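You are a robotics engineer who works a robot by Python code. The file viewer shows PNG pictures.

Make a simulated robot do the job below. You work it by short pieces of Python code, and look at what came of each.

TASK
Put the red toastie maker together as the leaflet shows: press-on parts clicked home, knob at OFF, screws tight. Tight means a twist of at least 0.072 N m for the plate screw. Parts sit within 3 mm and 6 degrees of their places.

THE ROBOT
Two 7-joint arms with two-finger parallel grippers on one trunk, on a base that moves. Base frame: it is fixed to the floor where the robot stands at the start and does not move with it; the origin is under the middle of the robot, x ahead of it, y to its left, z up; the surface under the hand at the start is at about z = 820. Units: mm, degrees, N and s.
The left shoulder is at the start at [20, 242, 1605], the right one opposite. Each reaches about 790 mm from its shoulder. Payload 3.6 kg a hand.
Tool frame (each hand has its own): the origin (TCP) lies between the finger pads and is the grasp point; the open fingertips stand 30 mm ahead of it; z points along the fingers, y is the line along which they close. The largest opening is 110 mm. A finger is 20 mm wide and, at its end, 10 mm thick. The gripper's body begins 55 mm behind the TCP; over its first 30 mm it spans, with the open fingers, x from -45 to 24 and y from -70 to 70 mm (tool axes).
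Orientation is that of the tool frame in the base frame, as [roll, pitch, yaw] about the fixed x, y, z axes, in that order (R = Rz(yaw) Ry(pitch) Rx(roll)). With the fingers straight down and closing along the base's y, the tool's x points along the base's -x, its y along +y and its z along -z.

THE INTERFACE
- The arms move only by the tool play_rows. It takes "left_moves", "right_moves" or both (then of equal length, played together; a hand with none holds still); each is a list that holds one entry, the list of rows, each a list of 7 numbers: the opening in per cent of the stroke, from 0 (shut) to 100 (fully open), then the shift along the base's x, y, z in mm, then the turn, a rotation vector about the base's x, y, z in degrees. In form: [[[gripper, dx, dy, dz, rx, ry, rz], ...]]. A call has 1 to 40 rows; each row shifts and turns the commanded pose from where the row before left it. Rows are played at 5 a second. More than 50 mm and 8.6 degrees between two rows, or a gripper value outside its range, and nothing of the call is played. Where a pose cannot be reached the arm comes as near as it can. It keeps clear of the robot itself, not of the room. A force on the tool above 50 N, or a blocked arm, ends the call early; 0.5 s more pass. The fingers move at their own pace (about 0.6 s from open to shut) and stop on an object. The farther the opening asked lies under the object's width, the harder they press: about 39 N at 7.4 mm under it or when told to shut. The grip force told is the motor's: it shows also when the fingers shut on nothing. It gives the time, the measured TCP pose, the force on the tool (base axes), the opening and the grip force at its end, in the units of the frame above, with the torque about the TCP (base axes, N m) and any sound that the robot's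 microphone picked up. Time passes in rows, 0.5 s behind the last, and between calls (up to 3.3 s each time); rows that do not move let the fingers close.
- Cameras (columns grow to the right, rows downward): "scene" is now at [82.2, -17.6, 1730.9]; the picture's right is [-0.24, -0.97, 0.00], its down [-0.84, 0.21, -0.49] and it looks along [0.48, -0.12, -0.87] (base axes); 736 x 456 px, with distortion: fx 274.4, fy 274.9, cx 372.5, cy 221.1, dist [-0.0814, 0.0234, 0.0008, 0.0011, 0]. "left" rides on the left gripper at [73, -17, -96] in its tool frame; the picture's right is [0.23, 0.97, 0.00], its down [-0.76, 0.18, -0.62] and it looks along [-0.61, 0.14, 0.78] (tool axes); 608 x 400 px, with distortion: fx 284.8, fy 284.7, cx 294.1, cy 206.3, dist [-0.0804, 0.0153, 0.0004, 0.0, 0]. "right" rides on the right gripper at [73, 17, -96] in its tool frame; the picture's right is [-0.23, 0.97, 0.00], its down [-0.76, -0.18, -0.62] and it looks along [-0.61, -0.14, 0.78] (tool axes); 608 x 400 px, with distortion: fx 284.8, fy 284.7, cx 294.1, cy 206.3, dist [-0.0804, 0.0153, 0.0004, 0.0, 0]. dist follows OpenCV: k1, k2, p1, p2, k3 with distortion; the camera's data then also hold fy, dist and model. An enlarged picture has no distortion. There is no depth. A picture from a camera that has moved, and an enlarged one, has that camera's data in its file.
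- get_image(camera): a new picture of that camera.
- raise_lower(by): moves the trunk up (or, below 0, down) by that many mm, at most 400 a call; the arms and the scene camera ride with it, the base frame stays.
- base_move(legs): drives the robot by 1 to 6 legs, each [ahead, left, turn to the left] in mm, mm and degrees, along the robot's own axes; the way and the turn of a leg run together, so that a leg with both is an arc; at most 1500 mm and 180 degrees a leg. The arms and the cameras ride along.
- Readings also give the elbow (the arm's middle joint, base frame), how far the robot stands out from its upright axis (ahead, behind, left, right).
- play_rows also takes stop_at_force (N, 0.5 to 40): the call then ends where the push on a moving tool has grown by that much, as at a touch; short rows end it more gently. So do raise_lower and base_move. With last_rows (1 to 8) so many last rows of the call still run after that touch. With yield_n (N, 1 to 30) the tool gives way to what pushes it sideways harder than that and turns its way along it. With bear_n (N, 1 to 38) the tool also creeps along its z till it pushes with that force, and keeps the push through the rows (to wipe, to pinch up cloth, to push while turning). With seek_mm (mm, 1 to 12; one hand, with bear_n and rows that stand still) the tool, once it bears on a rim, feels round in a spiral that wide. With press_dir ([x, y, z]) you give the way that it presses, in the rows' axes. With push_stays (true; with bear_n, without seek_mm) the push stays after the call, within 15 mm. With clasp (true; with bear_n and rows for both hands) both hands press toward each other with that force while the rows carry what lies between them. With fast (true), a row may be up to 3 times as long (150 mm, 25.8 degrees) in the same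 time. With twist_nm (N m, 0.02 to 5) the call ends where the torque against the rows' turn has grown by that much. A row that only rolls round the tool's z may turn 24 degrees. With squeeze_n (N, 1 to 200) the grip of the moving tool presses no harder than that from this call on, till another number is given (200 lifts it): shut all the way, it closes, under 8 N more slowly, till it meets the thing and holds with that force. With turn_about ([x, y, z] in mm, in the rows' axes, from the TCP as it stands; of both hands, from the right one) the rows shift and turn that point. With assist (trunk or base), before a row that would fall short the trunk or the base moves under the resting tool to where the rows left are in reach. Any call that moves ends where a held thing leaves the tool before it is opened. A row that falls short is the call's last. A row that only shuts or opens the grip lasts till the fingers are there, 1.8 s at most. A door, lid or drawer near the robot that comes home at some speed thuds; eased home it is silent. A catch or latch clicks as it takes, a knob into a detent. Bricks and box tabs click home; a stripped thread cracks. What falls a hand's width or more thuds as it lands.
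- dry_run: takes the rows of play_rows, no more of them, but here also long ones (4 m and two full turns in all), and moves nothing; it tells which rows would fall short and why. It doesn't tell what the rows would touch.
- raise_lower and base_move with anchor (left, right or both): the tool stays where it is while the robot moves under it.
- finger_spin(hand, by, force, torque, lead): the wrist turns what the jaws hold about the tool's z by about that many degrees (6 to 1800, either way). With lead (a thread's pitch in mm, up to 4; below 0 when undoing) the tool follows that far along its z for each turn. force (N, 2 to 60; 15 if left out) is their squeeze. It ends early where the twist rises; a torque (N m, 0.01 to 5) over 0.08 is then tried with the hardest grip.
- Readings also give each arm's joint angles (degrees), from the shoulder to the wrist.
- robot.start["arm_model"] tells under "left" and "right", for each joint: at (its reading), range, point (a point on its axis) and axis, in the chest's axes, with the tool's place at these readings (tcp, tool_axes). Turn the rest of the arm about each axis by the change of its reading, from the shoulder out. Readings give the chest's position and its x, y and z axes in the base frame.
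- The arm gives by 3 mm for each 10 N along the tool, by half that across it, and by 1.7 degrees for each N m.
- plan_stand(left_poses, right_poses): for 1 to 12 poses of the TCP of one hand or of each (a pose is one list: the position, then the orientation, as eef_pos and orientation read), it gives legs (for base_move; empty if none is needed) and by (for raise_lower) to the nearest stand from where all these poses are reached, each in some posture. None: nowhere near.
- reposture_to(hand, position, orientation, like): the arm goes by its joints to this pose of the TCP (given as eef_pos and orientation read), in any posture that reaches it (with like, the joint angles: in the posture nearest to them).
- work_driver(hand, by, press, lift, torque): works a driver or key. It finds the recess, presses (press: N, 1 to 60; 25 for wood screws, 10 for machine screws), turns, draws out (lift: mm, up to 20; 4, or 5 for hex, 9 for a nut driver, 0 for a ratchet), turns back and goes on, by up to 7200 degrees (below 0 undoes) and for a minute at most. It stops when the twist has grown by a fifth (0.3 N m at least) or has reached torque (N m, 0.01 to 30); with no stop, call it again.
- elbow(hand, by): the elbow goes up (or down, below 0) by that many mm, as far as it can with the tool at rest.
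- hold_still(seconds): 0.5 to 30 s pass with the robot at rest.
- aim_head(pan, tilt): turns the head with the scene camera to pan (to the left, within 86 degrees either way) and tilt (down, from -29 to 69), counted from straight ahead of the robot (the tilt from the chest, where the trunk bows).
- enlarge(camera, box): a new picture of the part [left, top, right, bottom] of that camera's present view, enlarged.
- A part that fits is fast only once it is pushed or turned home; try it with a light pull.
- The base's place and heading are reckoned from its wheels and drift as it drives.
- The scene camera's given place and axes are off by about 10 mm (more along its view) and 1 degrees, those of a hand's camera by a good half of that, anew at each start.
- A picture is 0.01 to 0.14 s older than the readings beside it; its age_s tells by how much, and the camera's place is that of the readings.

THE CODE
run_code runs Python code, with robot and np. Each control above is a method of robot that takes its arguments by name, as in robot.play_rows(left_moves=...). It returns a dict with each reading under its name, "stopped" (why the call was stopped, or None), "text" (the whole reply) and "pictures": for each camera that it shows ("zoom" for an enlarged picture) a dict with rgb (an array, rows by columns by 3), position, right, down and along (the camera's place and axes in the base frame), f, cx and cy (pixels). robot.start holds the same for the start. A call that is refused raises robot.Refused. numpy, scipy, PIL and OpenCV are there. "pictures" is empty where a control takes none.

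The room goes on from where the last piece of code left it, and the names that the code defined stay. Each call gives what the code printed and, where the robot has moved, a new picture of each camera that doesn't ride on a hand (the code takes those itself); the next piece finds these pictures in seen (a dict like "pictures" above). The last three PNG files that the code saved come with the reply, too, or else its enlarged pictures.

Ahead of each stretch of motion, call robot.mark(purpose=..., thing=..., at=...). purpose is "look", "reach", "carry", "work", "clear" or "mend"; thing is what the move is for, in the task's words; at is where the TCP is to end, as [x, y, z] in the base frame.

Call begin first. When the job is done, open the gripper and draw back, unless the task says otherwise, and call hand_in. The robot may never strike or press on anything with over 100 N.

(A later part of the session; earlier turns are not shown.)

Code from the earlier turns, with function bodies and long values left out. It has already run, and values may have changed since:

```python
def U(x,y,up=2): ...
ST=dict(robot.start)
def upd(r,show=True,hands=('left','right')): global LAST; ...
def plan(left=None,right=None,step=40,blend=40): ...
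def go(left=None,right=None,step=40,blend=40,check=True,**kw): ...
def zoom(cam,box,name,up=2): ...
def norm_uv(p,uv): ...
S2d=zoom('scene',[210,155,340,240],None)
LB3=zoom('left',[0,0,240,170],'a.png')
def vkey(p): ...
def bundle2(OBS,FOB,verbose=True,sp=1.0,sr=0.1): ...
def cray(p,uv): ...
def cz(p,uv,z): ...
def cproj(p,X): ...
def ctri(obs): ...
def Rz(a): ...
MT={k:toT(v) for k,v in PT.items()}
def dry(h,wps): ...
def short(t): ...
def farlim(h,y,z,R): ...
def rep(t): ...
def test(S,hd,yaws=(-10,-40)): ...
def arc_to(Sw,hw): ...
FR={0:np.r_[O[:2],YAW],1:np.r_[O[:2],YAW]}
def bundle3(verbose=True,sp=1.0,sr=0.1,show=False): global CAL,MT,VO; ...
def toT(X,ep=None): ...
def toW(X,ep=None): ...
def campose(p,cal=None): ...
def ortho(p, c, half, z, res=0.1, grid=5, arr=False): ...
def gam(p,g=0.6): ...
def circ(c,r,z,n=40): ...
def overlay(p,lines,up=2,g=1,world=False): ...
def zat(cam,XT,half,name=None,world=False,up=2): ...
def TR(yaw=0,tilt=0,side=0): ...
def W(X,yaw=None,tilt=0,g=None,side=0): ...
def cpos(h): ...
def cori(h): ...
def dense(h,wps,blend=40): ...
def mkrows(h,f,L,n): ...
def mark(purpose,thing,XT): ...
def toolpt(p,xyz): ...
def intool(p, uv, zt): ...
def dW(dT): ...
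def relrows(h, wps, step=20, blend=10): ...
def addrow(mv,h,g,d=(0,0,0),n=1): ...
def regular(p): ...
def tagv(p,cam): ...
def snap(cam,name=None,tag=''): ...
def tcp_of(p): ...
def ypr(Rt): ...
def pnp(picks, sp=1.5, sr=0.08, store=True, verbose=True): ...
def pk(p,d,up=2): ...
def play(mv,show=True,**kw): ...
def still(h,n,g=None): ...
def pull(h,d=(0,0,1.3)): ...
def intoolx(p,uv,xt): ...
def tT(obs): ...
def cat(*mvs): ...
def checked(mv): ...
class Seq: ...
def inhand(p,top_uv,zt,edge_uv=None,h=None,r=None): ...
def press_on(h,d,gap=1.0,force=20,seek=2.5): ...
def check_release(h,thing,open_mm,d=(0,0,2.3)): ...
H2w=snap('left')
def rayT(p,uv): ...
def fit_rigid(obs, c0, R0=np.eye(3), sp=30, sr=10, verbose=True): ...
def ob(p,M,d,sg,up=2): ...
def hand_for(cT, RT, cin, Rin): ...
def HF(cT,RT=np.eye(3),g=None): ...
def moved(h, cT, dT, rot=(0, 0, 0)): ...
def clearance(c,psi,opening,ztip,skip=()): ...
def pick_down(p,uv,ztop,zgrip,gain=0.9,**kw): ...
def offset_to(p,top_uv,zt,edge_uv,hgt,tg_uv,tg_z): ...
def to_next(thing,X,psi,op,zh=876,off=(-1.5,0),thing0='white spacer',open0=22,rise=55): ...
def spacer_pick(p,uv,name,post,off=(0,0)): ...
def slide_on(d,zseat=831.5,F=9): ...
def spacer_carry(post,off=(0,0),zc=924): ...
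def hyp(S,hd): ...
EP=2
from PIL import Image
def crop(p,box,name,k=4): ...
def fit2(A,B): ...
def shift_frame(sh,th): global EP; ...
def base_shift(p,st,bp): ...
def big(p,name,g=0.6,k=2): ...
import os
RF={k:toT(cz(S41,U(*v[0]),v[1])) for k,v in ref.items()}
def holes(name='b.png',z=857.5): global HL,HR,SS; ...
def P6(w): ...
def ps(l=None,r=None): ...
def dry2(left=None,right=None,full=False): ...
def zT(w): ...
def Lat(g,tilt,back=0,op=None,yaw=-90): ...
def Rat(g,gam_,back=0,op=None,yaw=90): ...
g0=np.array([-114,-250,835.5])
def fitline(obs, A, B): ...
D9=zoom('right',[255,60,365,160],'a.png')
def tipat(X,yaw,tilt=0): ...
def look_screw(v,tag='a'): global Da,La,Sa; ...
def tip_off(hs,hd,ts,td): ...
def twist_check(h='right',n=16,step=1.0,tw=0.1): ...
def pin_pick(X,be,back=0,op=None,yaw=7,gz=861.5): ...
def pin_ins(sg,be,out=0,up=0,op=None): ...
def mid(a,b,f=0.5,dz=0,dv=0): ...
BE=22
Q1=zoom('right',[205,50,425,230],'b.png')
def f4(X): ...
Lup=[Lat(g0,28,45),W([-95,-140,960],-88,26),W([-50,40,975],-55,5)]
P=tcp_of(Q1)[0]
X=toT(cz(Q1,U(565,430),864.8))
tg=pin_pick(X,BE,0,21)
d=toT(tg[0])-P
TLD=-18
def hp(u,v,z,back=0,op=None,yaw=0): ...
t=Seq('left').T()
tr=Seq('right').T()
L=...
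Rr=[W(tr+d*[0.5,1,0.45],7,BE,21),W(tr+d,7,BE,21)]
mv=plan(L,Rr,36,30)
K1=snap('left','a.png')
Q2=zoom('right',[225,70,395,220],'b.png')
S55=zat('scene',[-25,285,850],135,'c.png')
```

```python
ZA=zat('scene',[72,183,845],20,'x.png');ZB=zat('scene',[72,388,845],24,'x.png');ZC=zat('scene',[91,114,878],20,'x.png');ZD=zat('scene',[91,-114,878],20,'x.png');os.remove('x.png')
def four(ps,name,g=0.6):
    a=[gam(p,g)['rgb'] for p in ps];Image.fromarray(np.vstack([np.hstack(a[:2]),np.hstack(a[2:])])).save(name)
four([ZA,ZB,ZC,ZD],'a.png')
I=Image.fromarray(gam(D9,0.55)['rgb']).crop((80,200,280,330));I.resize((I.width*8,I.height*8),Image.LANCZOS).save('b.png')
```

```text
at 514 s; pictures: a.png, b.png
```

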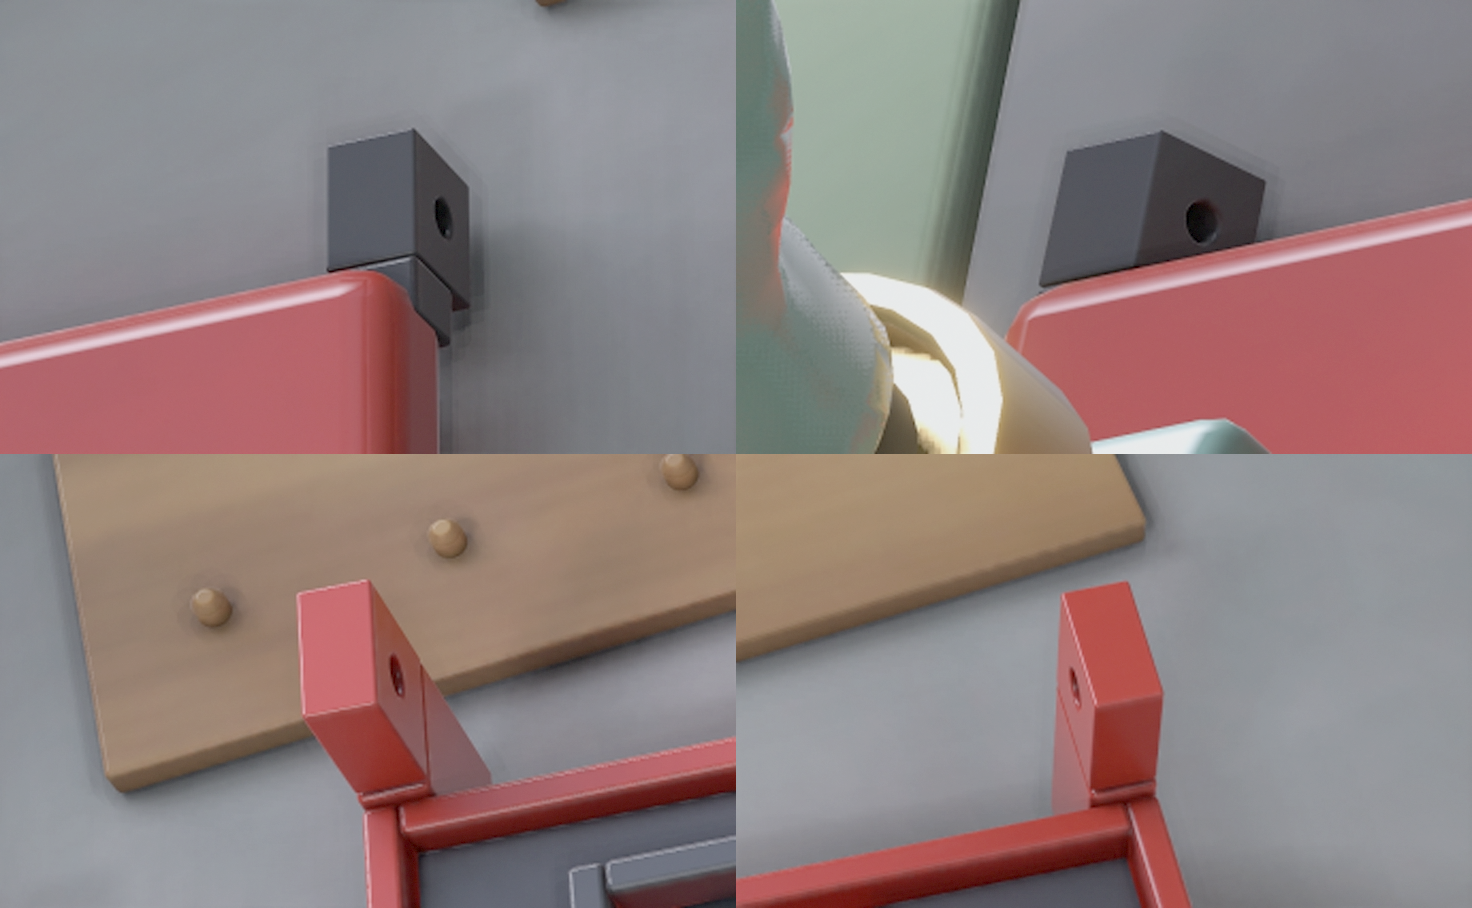

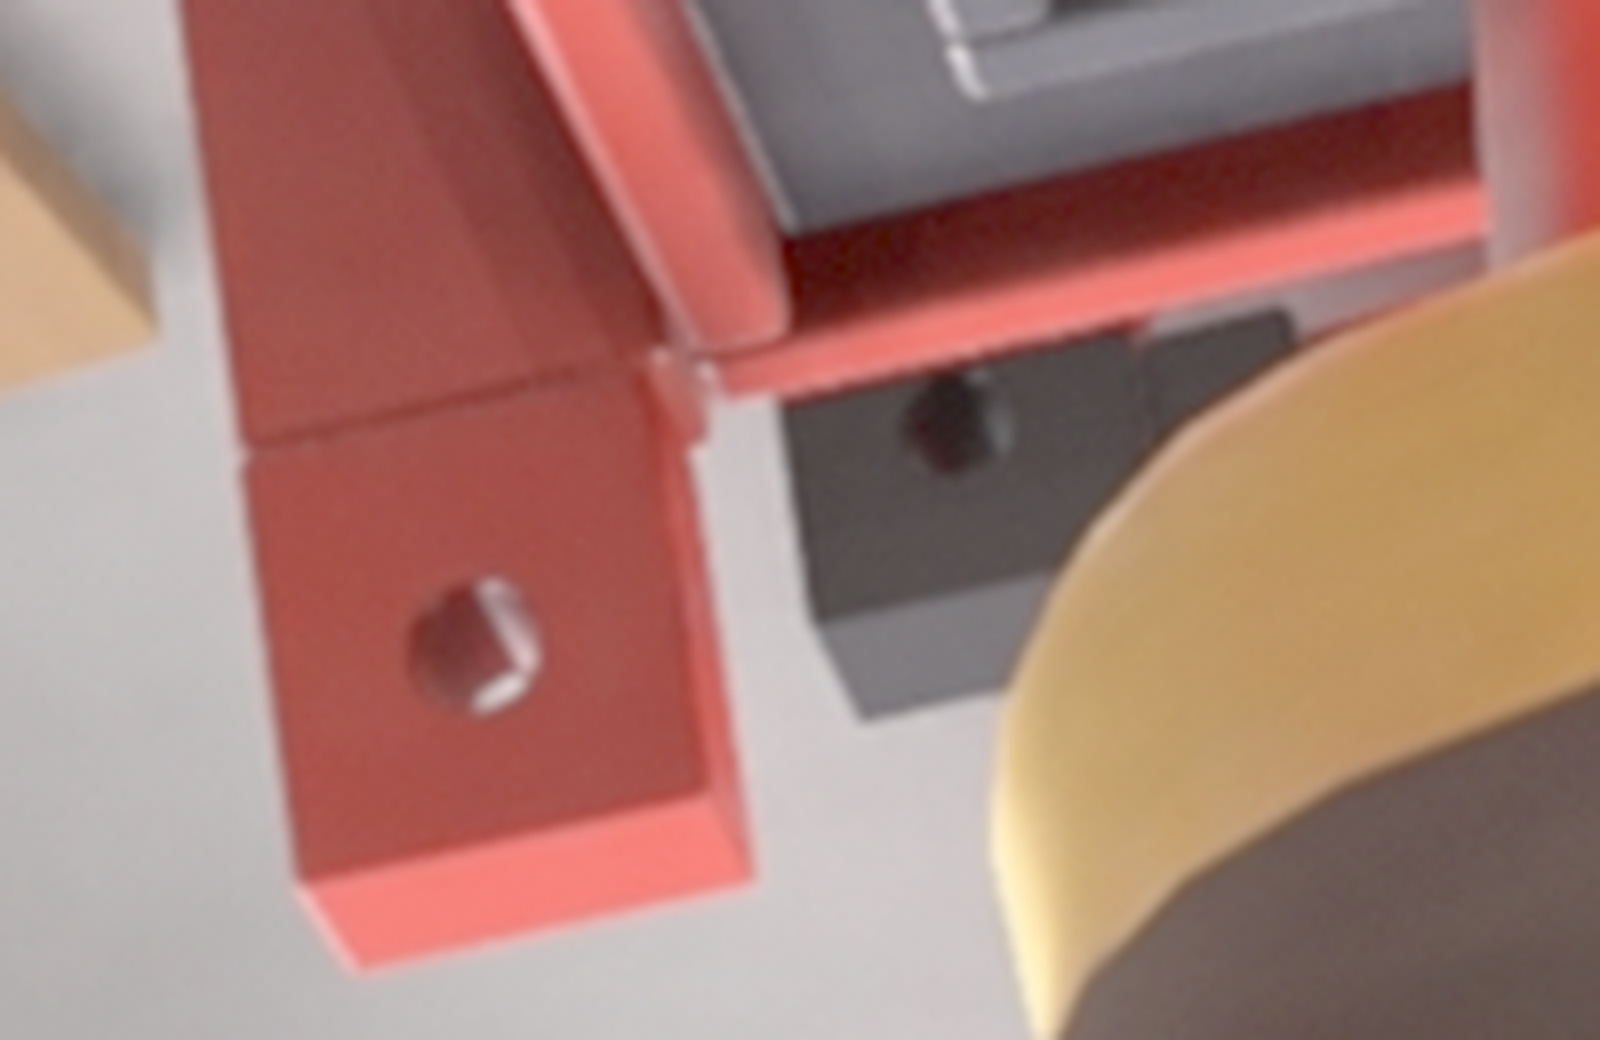

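```python
H=lambda x,y:(x-0.5,y-0.5)
LUG={'LBo':(100,120,888),'LBi':(100,110,888),'LFi':(82,110,888),'LFo':(82,120,888),'RBi':(100,-110,888),'RBo':(100,-120,888),'RFi':(82,-110,888),'RFo':(82,-120,888)}
LUG={k:np.array(v,float) for k,v in LUG.items()}
pnp([(ZC,LUG['LBo'],H(298,140)),(ZC,LUG['LBi'],H(369,126)),(ZC,LUG['LFi'],H(378,247)),(ZC,LUG['LFo'],H(305,262)),(ZD,LUG['RBi'],H(326,140)),(ZD,LUG['RBo'],H(392,128)),(ZD,LUG['RFi'],H(359,251)),(ZD,LUG['RFo'],H(427,237)),(S55,np.array([0,103.2,861.5]),U(1320,228)),(S55,RF['wFL'],U(1282,483))])
pnp([(D9,LUG['LBi'],H(117.1,310.5)),(D9,LUG['LFi'],H(168.9,298.6)),(D9,LUG['LBo'],H(125,321.6)),(D9,LUG['LFo'],H(174.4,310)),(D9,MT['scrL'],U(757,367)),(D9,RF['wFL'],U(1204,298))])
def onplane(p,uv,ax,val):
    o,v=rayT(p,uv);return o+v*(val-o[ax])/v[ax]
print('base hole',onplane(D9,H(139.5,280.6),1,110),onplane(ZC,H(397,223),1,110),'dia',np.linalg.norm(onplane(D9,H(130.8,282),1,110)-onplane(D9,H(148,279),1,110)))
for n,o in dict(hole=[(ZA,H(443,217)),(D9,H(199.75,252.6))],tBR=[(ZA,H(414,129)),(D9,H(181.9,278))],tBL=[(ZA,H(329,149)),(D9,H(187.75,290.1))]).items(): print(n,tT(o))
zt=tT([(ZA,H(414,129)),(D9,H(181.9,278))])[0][2]
print('R lug top',[toT(cz(ZA,H(*a),zt)).round(1) for a in((329,149),(414,129),(416,254),(329,272))])
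print('L lug top',[toT(cz(ZB,H(*a),zt)).round(1) for a in((331,152),(426,130),(400,265),(303,287))])
print('label',[toT(cz(S55,U(*a),854)).round(1) for a in((920,312),(914,430))])
print('handle',[toT(cz(K1,U(*a),849)).round(1) for a in((497,103),(689,147),(466,302),(646,336))],[toT(cz(S55,U(*a),849)).round(1) for a in((650,700),(626,893),(808,853))])
print('lid front',[toT(cz(K1,U(*a),z)).round(1) for a,z in(((190,252),833),((870,380),833),((152,280),851),((898,405),851))],tcp_of(K1)[0])
```

```text
pnp [-0.03 -0.01  0.1  -0.35 -0.64  0.27] res [-1.1  0.9  0.5  0.7 -0.4 -1.8 -1.7 -1.8 -0.2  1.2  0.9  0.8 -0.7 -1.2  0.1 -1.   0.7  1.7  2.3 -0.2]
pnp [ 0.02  0.01  0.01 -0.37 -0.31  1.41] res [ 2.  -0.6 -3.5  1.   1.4 -0.4 -2.4  1.2 -0.3 -1.1  0.5  0.4]
base hole [ 90.76 110.   878.41] [ 90.58 110.   878.19] dia 6.500491671587628
hole (array([ 75.84, 176.24, 836.21]), array([0.01, 0.01]))
tBR (array([ 85.23, 176.4 , 845.9 ]), array([0., 0.]))
tBL (array([ 85.12, 188.17, 845.83]), array([0.29, 0.19]))
R lug top [array([ 84.7, 188. , 845.9]), array([ 85.2, 176.4, 845.9]), array([ 65.6, 176.2, 845.9]), array([ 65.5, 187.9, 845.9])]
L lug top [array([ 83.2, 394.3, 845.9]), array([ 83.7, 382.5, 845.9]), array([ 64.2, 382.2, 845.9]), array([ 63.9, 394.1, 845.9])]
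label [array([  4.3, 235.5, 854. ]), array([-34.7, 235.1, 854. ])]
handle [array([-146.9,  259.7,  849. ]), array([-147.5,  308.6,  849. ]), array([-97. , 259.7, 849. ]), array([-97.6, 309.7, 849. ])] [array([-96.5, 308.8, 849. ]), array([-146.3,  308.3,  849. ]), array([-147.6,  259.6,  849. ])]
lid front [array([-93.2, 177.2, 833. ]), array([-95.6, 390.1, 833. ]), array([-87.6, 177.7, 851. ]), array([-93.3, 390.2, 851. ])] [-92.82 285.31 895.  ]
at 514 s; pictures: none, as the robot has not moved
```

```python
pnp(pk(Q2,{'p2':(600,533),'p1':(984,461)}))
P,Rt=tcp_of(Q2);print(P,'pin top in tool',(toT(cz(Q2,U(600,533),864.8))-P)@Rt,'lowest corner',(P+Rt@np.array([10,0,30]))[2])
tg=hp(-110.3,284.6,842,0,60,0.4);d=toT(tg[0])-tcp_of(K1)[0];print(d)
s=Seq('left');t=s.T()
s.path([W(t+d*[0.75,1,0.5],0.4,TLD,62),W(t+d,0.4,TLD,60)],step=8,blend=3).run(stop_at_force=6)
K2=snap('left','a.png');big(K2,'a.png',0.6);S56=zat('scene',[-100,270,850],55,'c.png');big(S56,'c.png',0.7)
```

```text
pnp [-0.02  0.    0.01  0.19 -0.23 -0.61] res [ 0.3  2.  -0.3 -2.4]
[ 231.55 -108.47  886.18] pin top in tool [ 1.26 -0.25 22.52] lowest corner 854.6091682281145
[-12.54  -0.67 -37.79]
rows 8
t 516.3 stopped: None | 
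  left [514.2 157.1 859.7] [179.8 -18.4 169.6] F [ 0.3  0.2 -0.2] T [-0.02  0.01  0.  ] w 59.8 g 0.1 q [  55.   68.  -84.  128.  104. -100.   93.]
   T [-103.42  283.77  859.7 ] read-pred [ 1.19 -0.55  0.33] [ 0.26  0.36 -0.03] elbow [-187.1   522.09 1131.7 ]
at 516 s; pictures: scene, a.png, c.png
```

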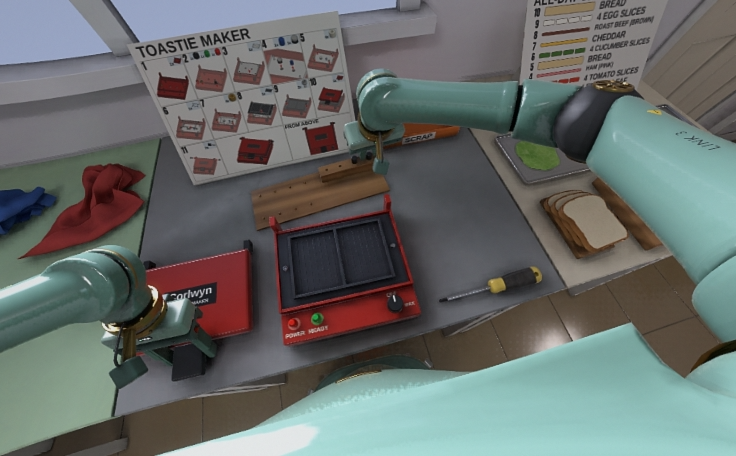

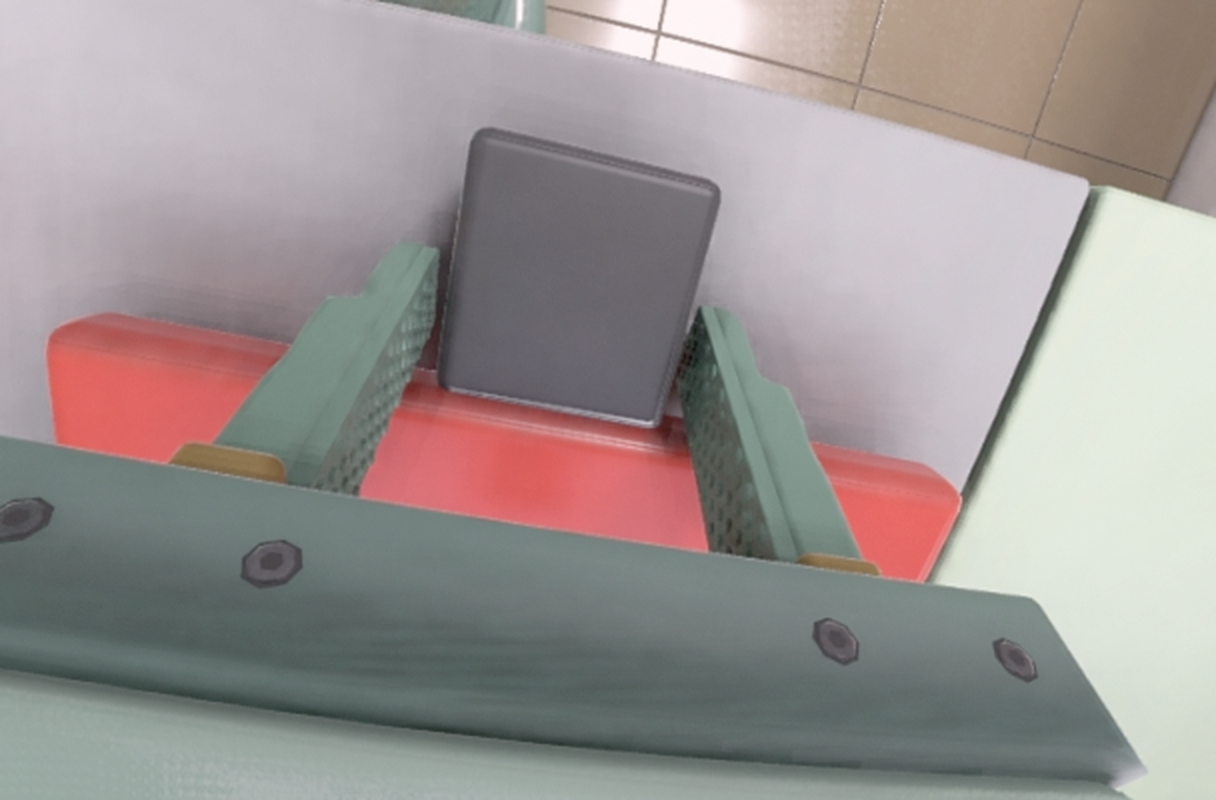

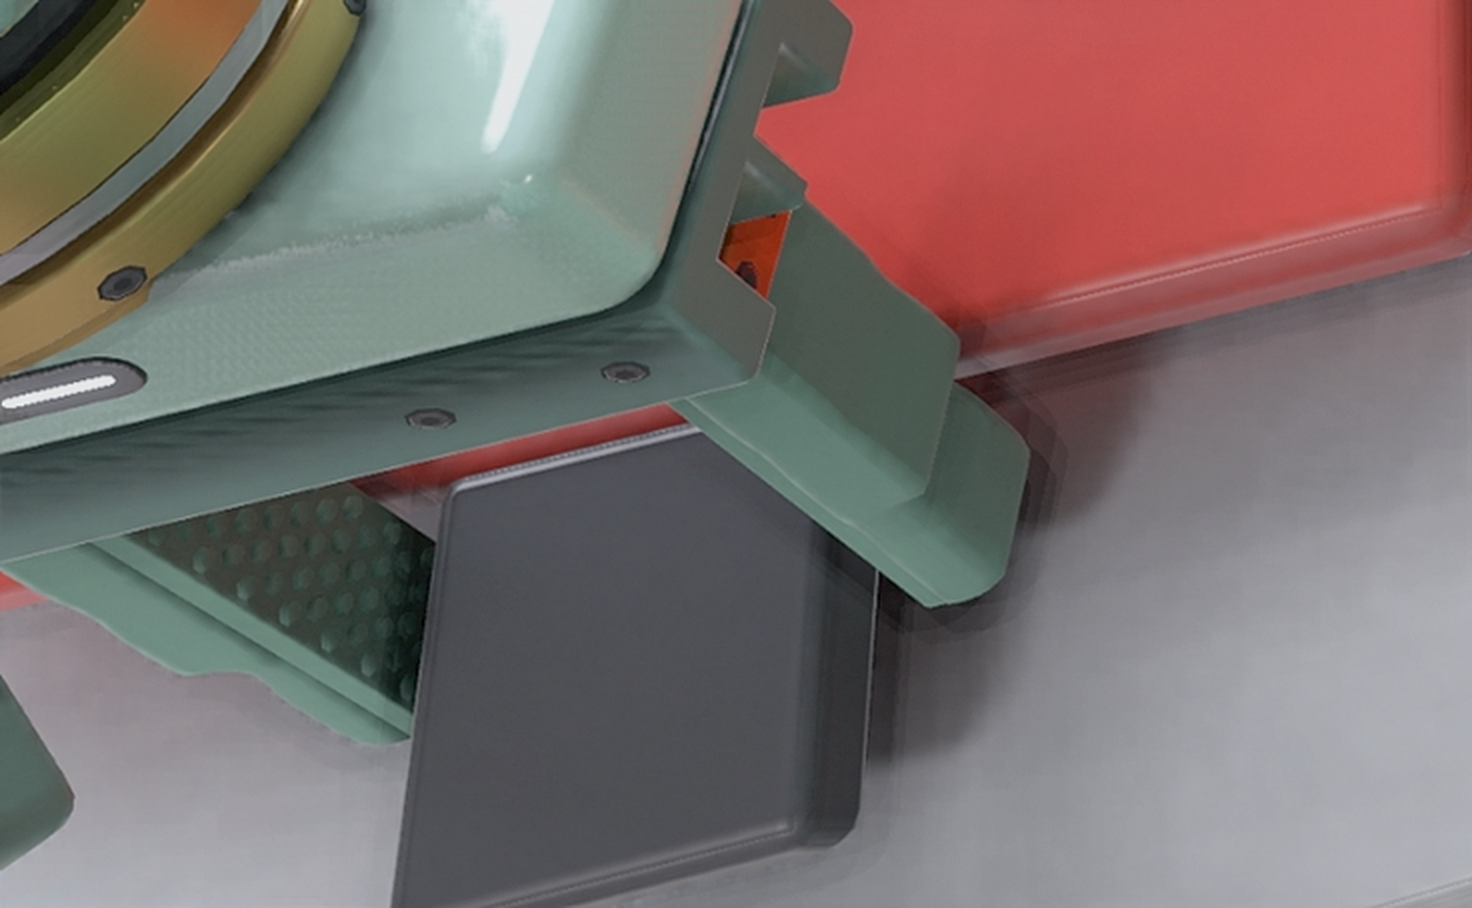

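```python
r=play({'left_moves':[[[0,0,0,0,0,0,0]]],'right_moves':[[[0,0,0,0,0,0,0]]]})
K3=snap('left','x.png');S57=zat('scene',[-25,285,850],135,'x.png');Q3=zoom('right',[225,70,395,220],'x.png');os.remove('x.png')
LID0=(tcp_of(K3),cpos('left').copy(),cori('left').copy())
mark('carry','lid',[-90,0,900])
t=Seq('left').T();tr=Seq('right').T()
r=go(left=[W(t+[0,0,16])],right=[W(tr+[0,0,32])],step=5,blend=0)
K4=snap('left','a.png');big(K4,'a.png',0.6);Q4=zoom('right',[235,40,385,190],'b.png');big(Q4,'b.png',0.7);S58=zat('scene',[-25,285,850],135,'c.png');big(S58,'c.png',0.7)
```

```text
t 517.3 stopped: None | 
  left [514.2 157.6 859.5] [179.9 -18.4 169.5] F [-0.2 -0.7 -0.1] T [-0.31 -0.17 -0.11] w 51.6 g 39.0 q [  55.   68.  -84.  128.  104. -100.   92.]
  right [ 769.8 -292.2  886.4] [-179.8   21.7  176.3] F [-0.1 -0.2 -0.6] T [ 0.    0.03 -0.02] w 12.3 g 39.2 q [ 76.  24. -89.  80.  77. -79.  78.]
   T [-103.51  284.26  859.5 ] read-pred [ 1.1  -0.06  0.13] [ 0.17  0.38 -0.1 ] elbow [-187.1   522.09 1131.7 ]
   T [ 232.06 -109.49  886.4 ] read-pred [ 0.02  0.09 -0.18] [-0.17  0.31  0.06] elbow [ -14.19 -339.56 1124.  ]
t 519.8 stopped: None | 
  left [513.7 158.9 875. ] [180.  -18.4 169.6] F [ 0.3  0.3 -6.3] T [0.06 0.47 0.04] w 51.6 g 39.0 q [  57.   69.  -84.  131.  107. -102.   94.]
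  right [ 768.7 -291.8  916.7] [-179.8   21.7  176.3] F [-0.4  1.1 -0.9] T [ 0.02 -0.01  0.05] w 12.3 g 39.1 q [ 79.  26. -88.  84.  81. -83.  80.]
   T [-104.25  285.45  875.  ] read-pred [ 0.36  1.12 -0.37] [0.07 0.39 0.03] elbow [-184.9   526.59 1135.2 ]
   T [ 230.91 -109.3   916.7 ] read-pred [-1.14  0.28 -1.88] [-0.17  0.31  0.06] elbow [ -12.28 -348.47 1136.9 ]
at 520 s; pictures: scene, a.png, b.png, c.png
```

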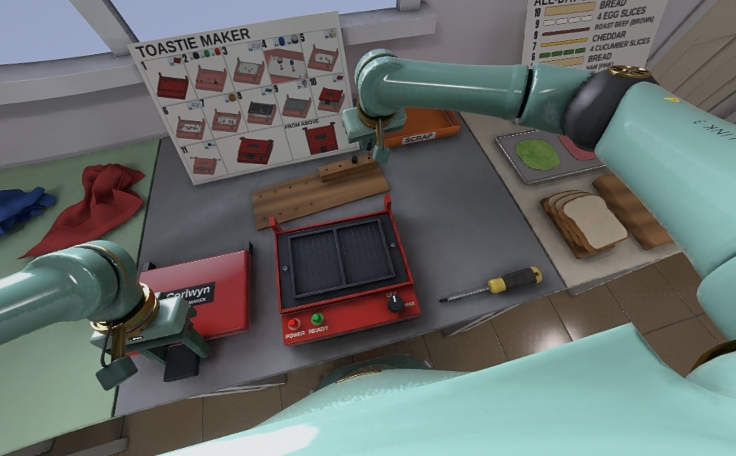

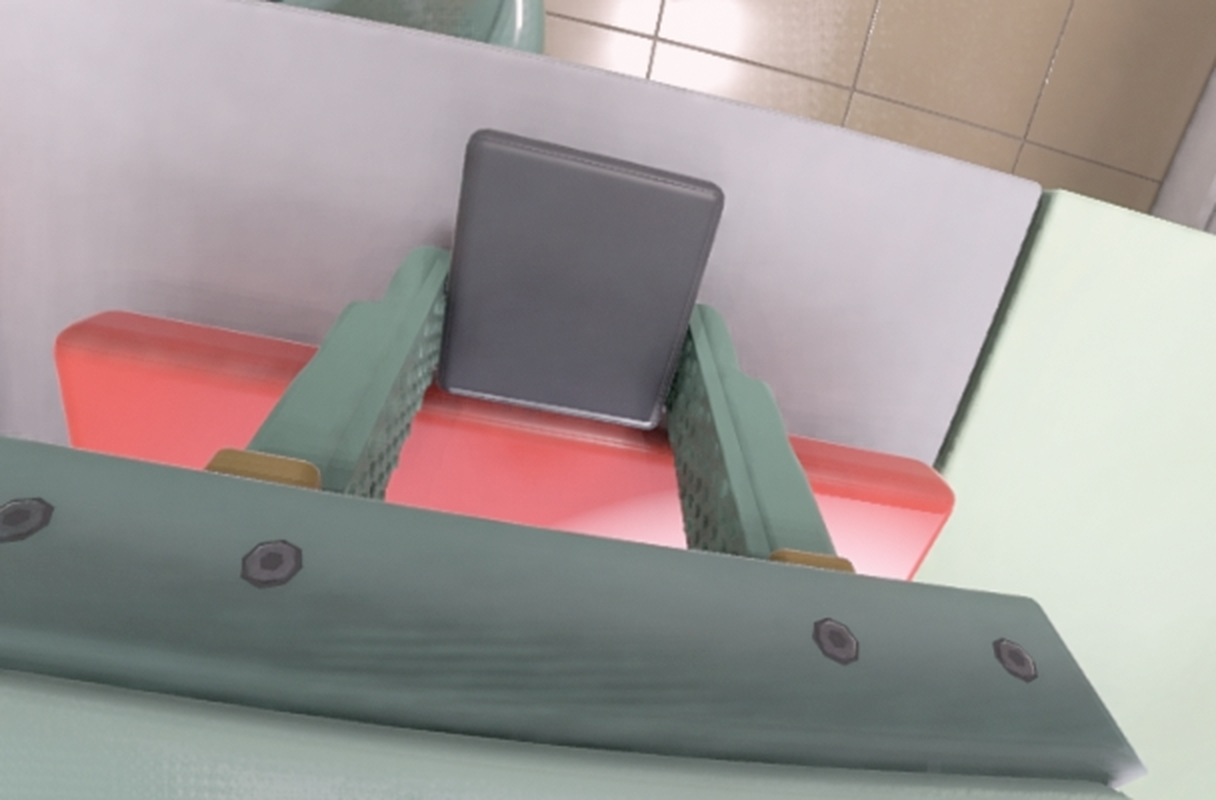

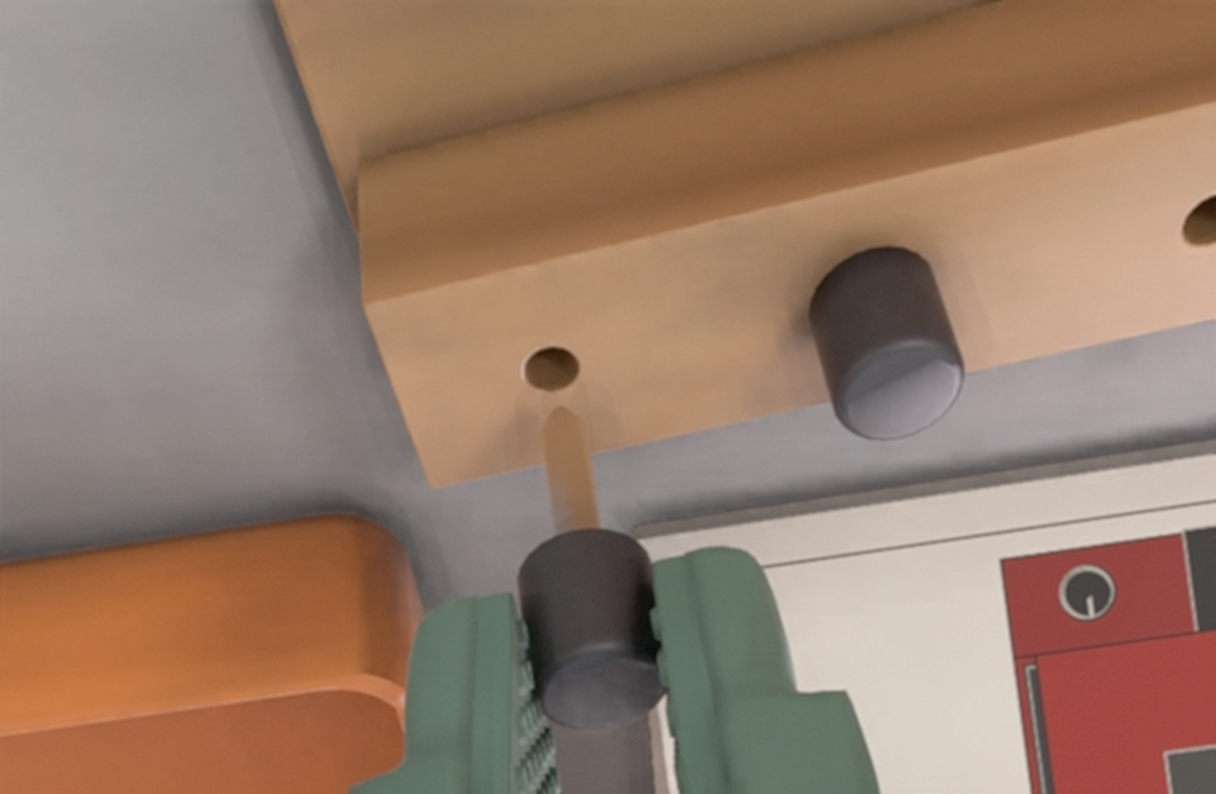

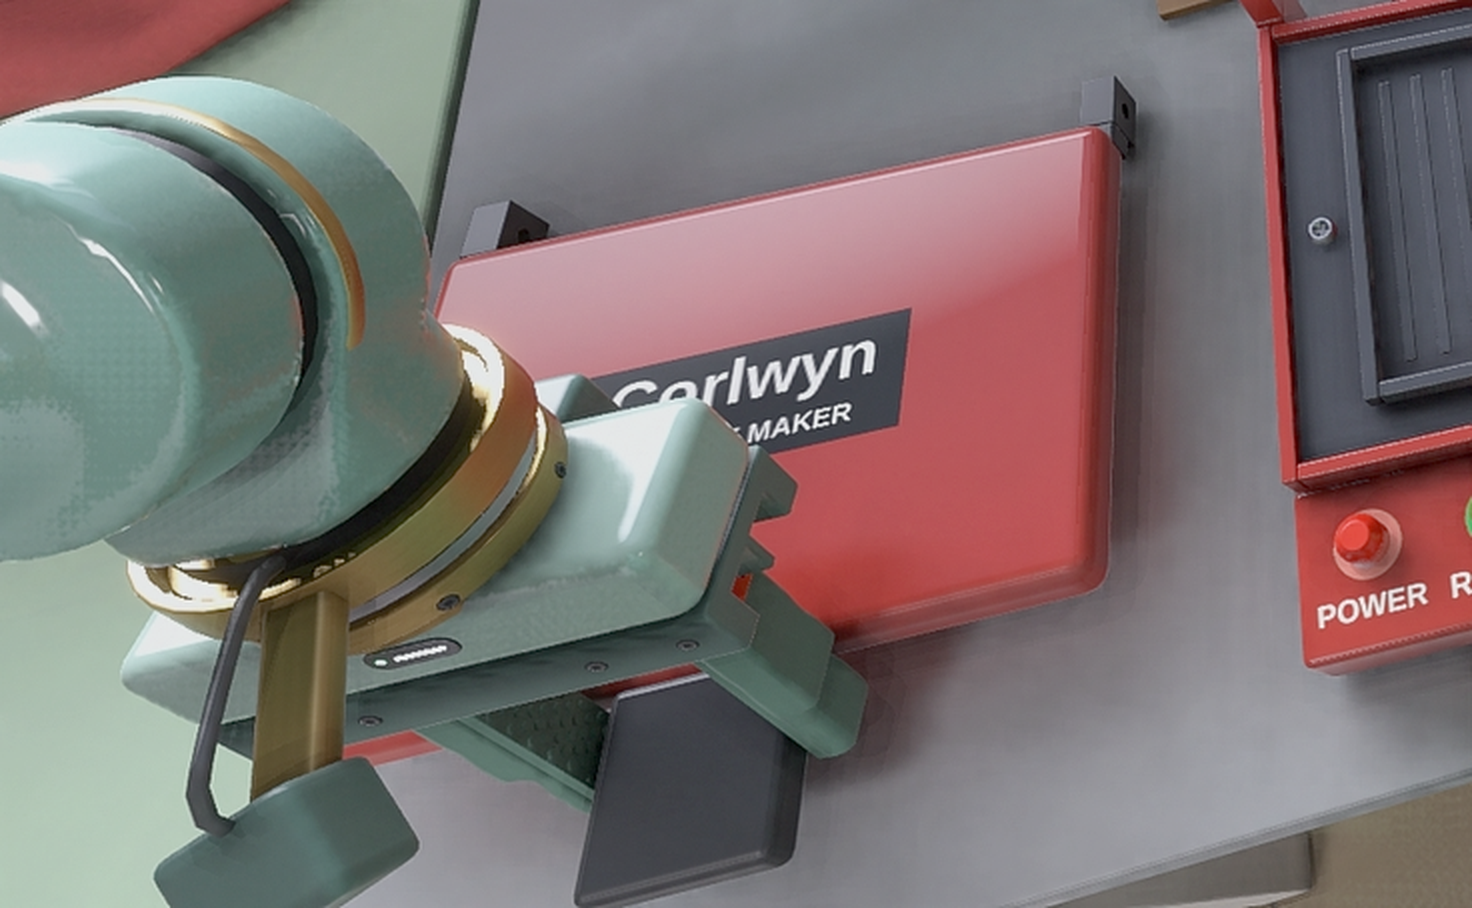

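```python
import inspect
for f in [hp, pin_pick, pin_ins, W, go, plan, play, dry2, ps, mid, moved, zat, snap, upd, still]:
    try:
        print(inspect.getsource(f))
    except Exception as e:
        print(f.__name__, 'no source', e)
import os
print(os.getcwd(), sorted([f for f in os.listdir('.') if f.endswith('.png')], key=os.path.getmtime)[-15:])
print(ST.keys())
```

```text
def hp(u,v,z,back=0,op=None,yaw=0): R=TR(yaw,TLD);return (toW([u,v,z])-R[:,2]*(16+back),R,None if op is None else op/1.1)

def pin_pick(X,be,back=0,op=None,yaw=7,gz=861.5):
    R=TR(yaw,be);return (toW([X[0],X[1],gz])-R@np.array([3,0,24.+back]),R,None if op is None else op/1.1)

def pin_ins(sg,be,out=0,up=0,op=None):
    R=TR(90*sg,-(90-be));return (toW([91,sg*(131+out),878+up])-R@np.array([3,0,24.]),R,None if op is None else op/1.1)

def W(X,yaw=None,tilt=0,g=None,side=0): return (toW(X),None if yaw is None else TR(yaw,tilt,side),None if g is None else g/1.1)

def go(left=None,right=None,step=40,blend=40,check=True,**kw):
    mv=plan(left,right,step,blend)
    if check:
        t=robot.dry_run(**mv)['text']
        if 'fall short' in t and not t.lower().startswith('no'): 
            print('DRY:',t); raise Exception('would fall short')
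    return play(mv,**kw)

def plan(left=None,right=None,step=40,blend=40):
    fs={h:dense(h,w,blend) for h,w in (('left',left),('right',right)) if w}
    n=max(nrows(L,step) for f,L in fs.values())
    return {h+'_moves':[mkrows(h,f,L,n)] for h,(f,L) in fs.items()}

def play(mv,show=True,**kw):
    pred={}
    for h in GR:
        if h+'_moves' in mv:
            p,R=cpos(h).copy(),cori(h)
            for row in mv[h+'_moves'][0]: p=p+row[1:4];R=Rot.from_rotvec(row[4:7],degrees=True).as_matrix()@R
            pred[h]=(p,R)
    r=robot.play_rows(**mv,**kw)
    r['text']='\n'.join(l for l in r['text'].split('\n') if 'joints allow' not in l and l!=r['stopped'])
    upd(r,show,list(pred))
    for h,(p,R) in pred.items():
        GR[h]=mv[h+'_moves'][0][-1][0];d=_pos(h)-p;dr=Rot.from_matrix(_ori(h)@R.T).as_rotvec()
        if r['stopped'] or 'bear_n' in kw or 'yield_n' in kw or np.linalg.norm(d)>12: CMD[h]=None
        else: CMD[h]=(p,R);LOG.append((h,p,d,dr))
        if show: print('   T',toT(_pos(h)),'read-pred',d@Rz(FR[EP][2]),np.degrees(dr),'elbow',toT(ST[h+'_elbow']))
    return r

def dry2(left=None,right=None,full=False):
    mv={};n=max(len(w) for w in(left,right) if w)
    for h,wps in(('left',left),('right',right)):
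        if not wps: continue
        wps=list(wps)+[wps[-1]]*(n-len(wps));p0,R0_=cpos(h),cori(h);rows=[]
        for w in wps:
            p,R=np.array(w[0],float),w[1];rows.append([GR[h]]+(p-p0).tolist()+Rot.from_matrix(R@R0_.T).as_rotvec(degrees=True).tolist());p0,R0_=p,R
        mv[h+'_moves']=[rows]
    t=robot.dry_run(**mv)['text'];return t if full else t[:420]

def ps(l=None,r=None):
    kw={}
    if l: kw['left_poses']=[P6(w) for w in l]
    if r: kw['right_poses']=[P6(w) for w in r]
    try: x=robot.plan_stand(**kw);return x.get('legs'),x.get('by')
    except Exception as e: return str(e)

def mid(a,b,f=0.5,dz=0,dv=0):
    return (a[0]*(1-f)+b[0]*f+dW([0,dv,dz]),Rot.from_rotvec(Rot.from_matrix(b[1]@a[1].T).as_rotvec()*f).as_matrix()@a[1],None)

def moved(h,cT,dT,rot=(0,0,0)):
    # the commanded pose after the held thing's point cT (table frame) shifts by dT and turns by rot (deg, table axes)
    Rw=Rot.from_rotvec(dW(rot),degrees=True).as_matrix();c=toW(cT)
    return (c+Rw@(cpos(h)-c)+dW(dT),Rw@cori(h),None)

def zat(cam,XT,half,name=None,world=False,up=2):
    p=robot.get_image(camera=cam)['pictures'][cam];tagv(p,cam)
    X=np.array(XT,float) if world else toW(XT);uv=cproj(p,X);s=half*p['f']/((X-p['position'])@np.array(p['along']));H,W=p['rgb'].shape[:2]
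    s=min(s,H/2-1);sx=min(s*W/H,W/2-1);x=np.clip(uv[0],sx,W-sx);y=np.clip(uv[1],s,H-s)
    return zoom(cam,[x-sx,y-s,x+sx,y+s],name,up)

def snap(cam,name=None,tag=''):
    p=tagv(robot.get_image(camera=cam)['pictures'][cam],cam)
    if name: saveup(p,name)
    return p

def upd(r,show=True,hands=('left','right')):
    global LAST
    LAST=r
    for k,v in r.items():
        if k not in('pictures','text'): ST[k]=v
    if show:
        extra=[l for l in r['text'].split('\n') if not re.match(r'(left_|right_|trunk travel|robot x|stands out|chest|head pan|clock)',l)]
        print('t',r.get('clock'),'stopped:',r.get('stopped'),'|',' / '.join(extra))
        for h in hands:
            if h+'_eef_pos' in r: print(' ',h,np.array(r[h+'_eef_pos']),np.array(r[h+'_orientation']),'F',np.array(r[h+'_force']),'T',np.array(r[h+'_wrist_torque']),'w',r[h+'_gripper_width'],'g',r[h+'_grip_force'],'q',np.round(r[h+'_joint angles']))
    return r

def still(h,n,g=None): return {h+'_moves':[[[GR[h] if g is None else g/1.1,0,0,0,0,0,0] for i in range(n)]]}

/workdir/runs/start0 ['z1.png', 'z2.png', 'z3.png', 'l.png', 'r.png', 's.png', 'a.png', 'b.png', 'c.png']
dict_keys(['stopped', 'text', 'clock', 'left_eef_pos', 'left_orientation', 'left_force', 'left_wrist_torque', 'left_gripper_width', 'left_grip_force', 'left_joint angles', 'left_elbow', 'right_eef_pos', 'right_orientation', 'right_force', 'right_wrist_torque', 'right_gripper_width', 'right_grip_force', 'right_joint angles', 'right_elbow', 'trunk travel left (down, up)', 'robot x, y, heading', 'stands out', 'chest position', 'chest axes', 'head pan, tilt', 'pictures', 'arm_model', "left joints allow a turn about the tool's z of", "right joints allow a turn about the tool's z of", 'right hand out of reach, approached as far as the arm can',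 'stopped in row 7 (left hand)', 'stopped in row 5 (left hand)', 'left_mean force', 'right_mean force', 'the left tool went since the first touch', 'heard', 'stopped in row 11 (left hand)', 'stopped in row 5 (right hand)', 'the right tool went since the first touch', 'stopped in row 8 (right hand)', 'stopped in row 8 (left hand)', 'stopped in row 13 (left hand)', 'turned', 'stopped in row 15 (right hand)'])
at 520 s; pictures: none, as the robot has not moved
```

```python
S60=snap('scene','s.png');K5=snap('left','l.png');Q5=snap('right','r.png')
print(ST['left_eef_pos'],ST['left_orientation'],ST['left_force'],ST['left_wrist_torque'],ST['left_joint angles'])
print(ST['right_eef_pos'],ST['right_orientation'],ST['right_force'],ST['right_wrist_torque'],ST['right_joint angles'])
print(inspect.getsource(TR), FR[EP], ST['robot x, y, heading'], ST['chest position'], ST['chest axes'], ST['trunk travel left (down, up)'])
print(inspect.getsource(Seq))
```

```text
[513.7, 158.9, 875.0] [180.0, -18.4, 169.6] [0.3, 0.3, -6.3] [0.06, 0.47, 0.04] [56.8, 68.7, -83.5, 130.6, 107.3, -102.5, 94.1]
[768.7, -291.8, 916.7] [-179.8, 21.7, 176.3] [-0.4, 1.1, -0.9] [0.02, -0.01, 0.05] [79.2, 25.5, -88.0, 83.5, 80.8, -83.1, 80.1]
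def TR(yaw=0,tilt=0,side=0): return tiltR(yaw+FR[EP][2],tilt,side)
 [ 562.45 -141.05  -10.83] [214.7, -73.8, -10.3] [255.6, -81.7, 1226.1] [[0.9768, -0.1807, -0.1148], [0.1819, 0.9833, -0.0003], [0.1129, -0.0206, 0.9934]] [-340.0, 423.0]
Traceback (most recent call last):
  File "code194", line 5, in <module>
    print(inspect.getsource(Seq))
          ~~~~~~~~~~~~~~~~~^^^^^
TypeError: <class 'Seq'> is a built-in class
at 520 s; pictures: s.png, l.png, r.png
```

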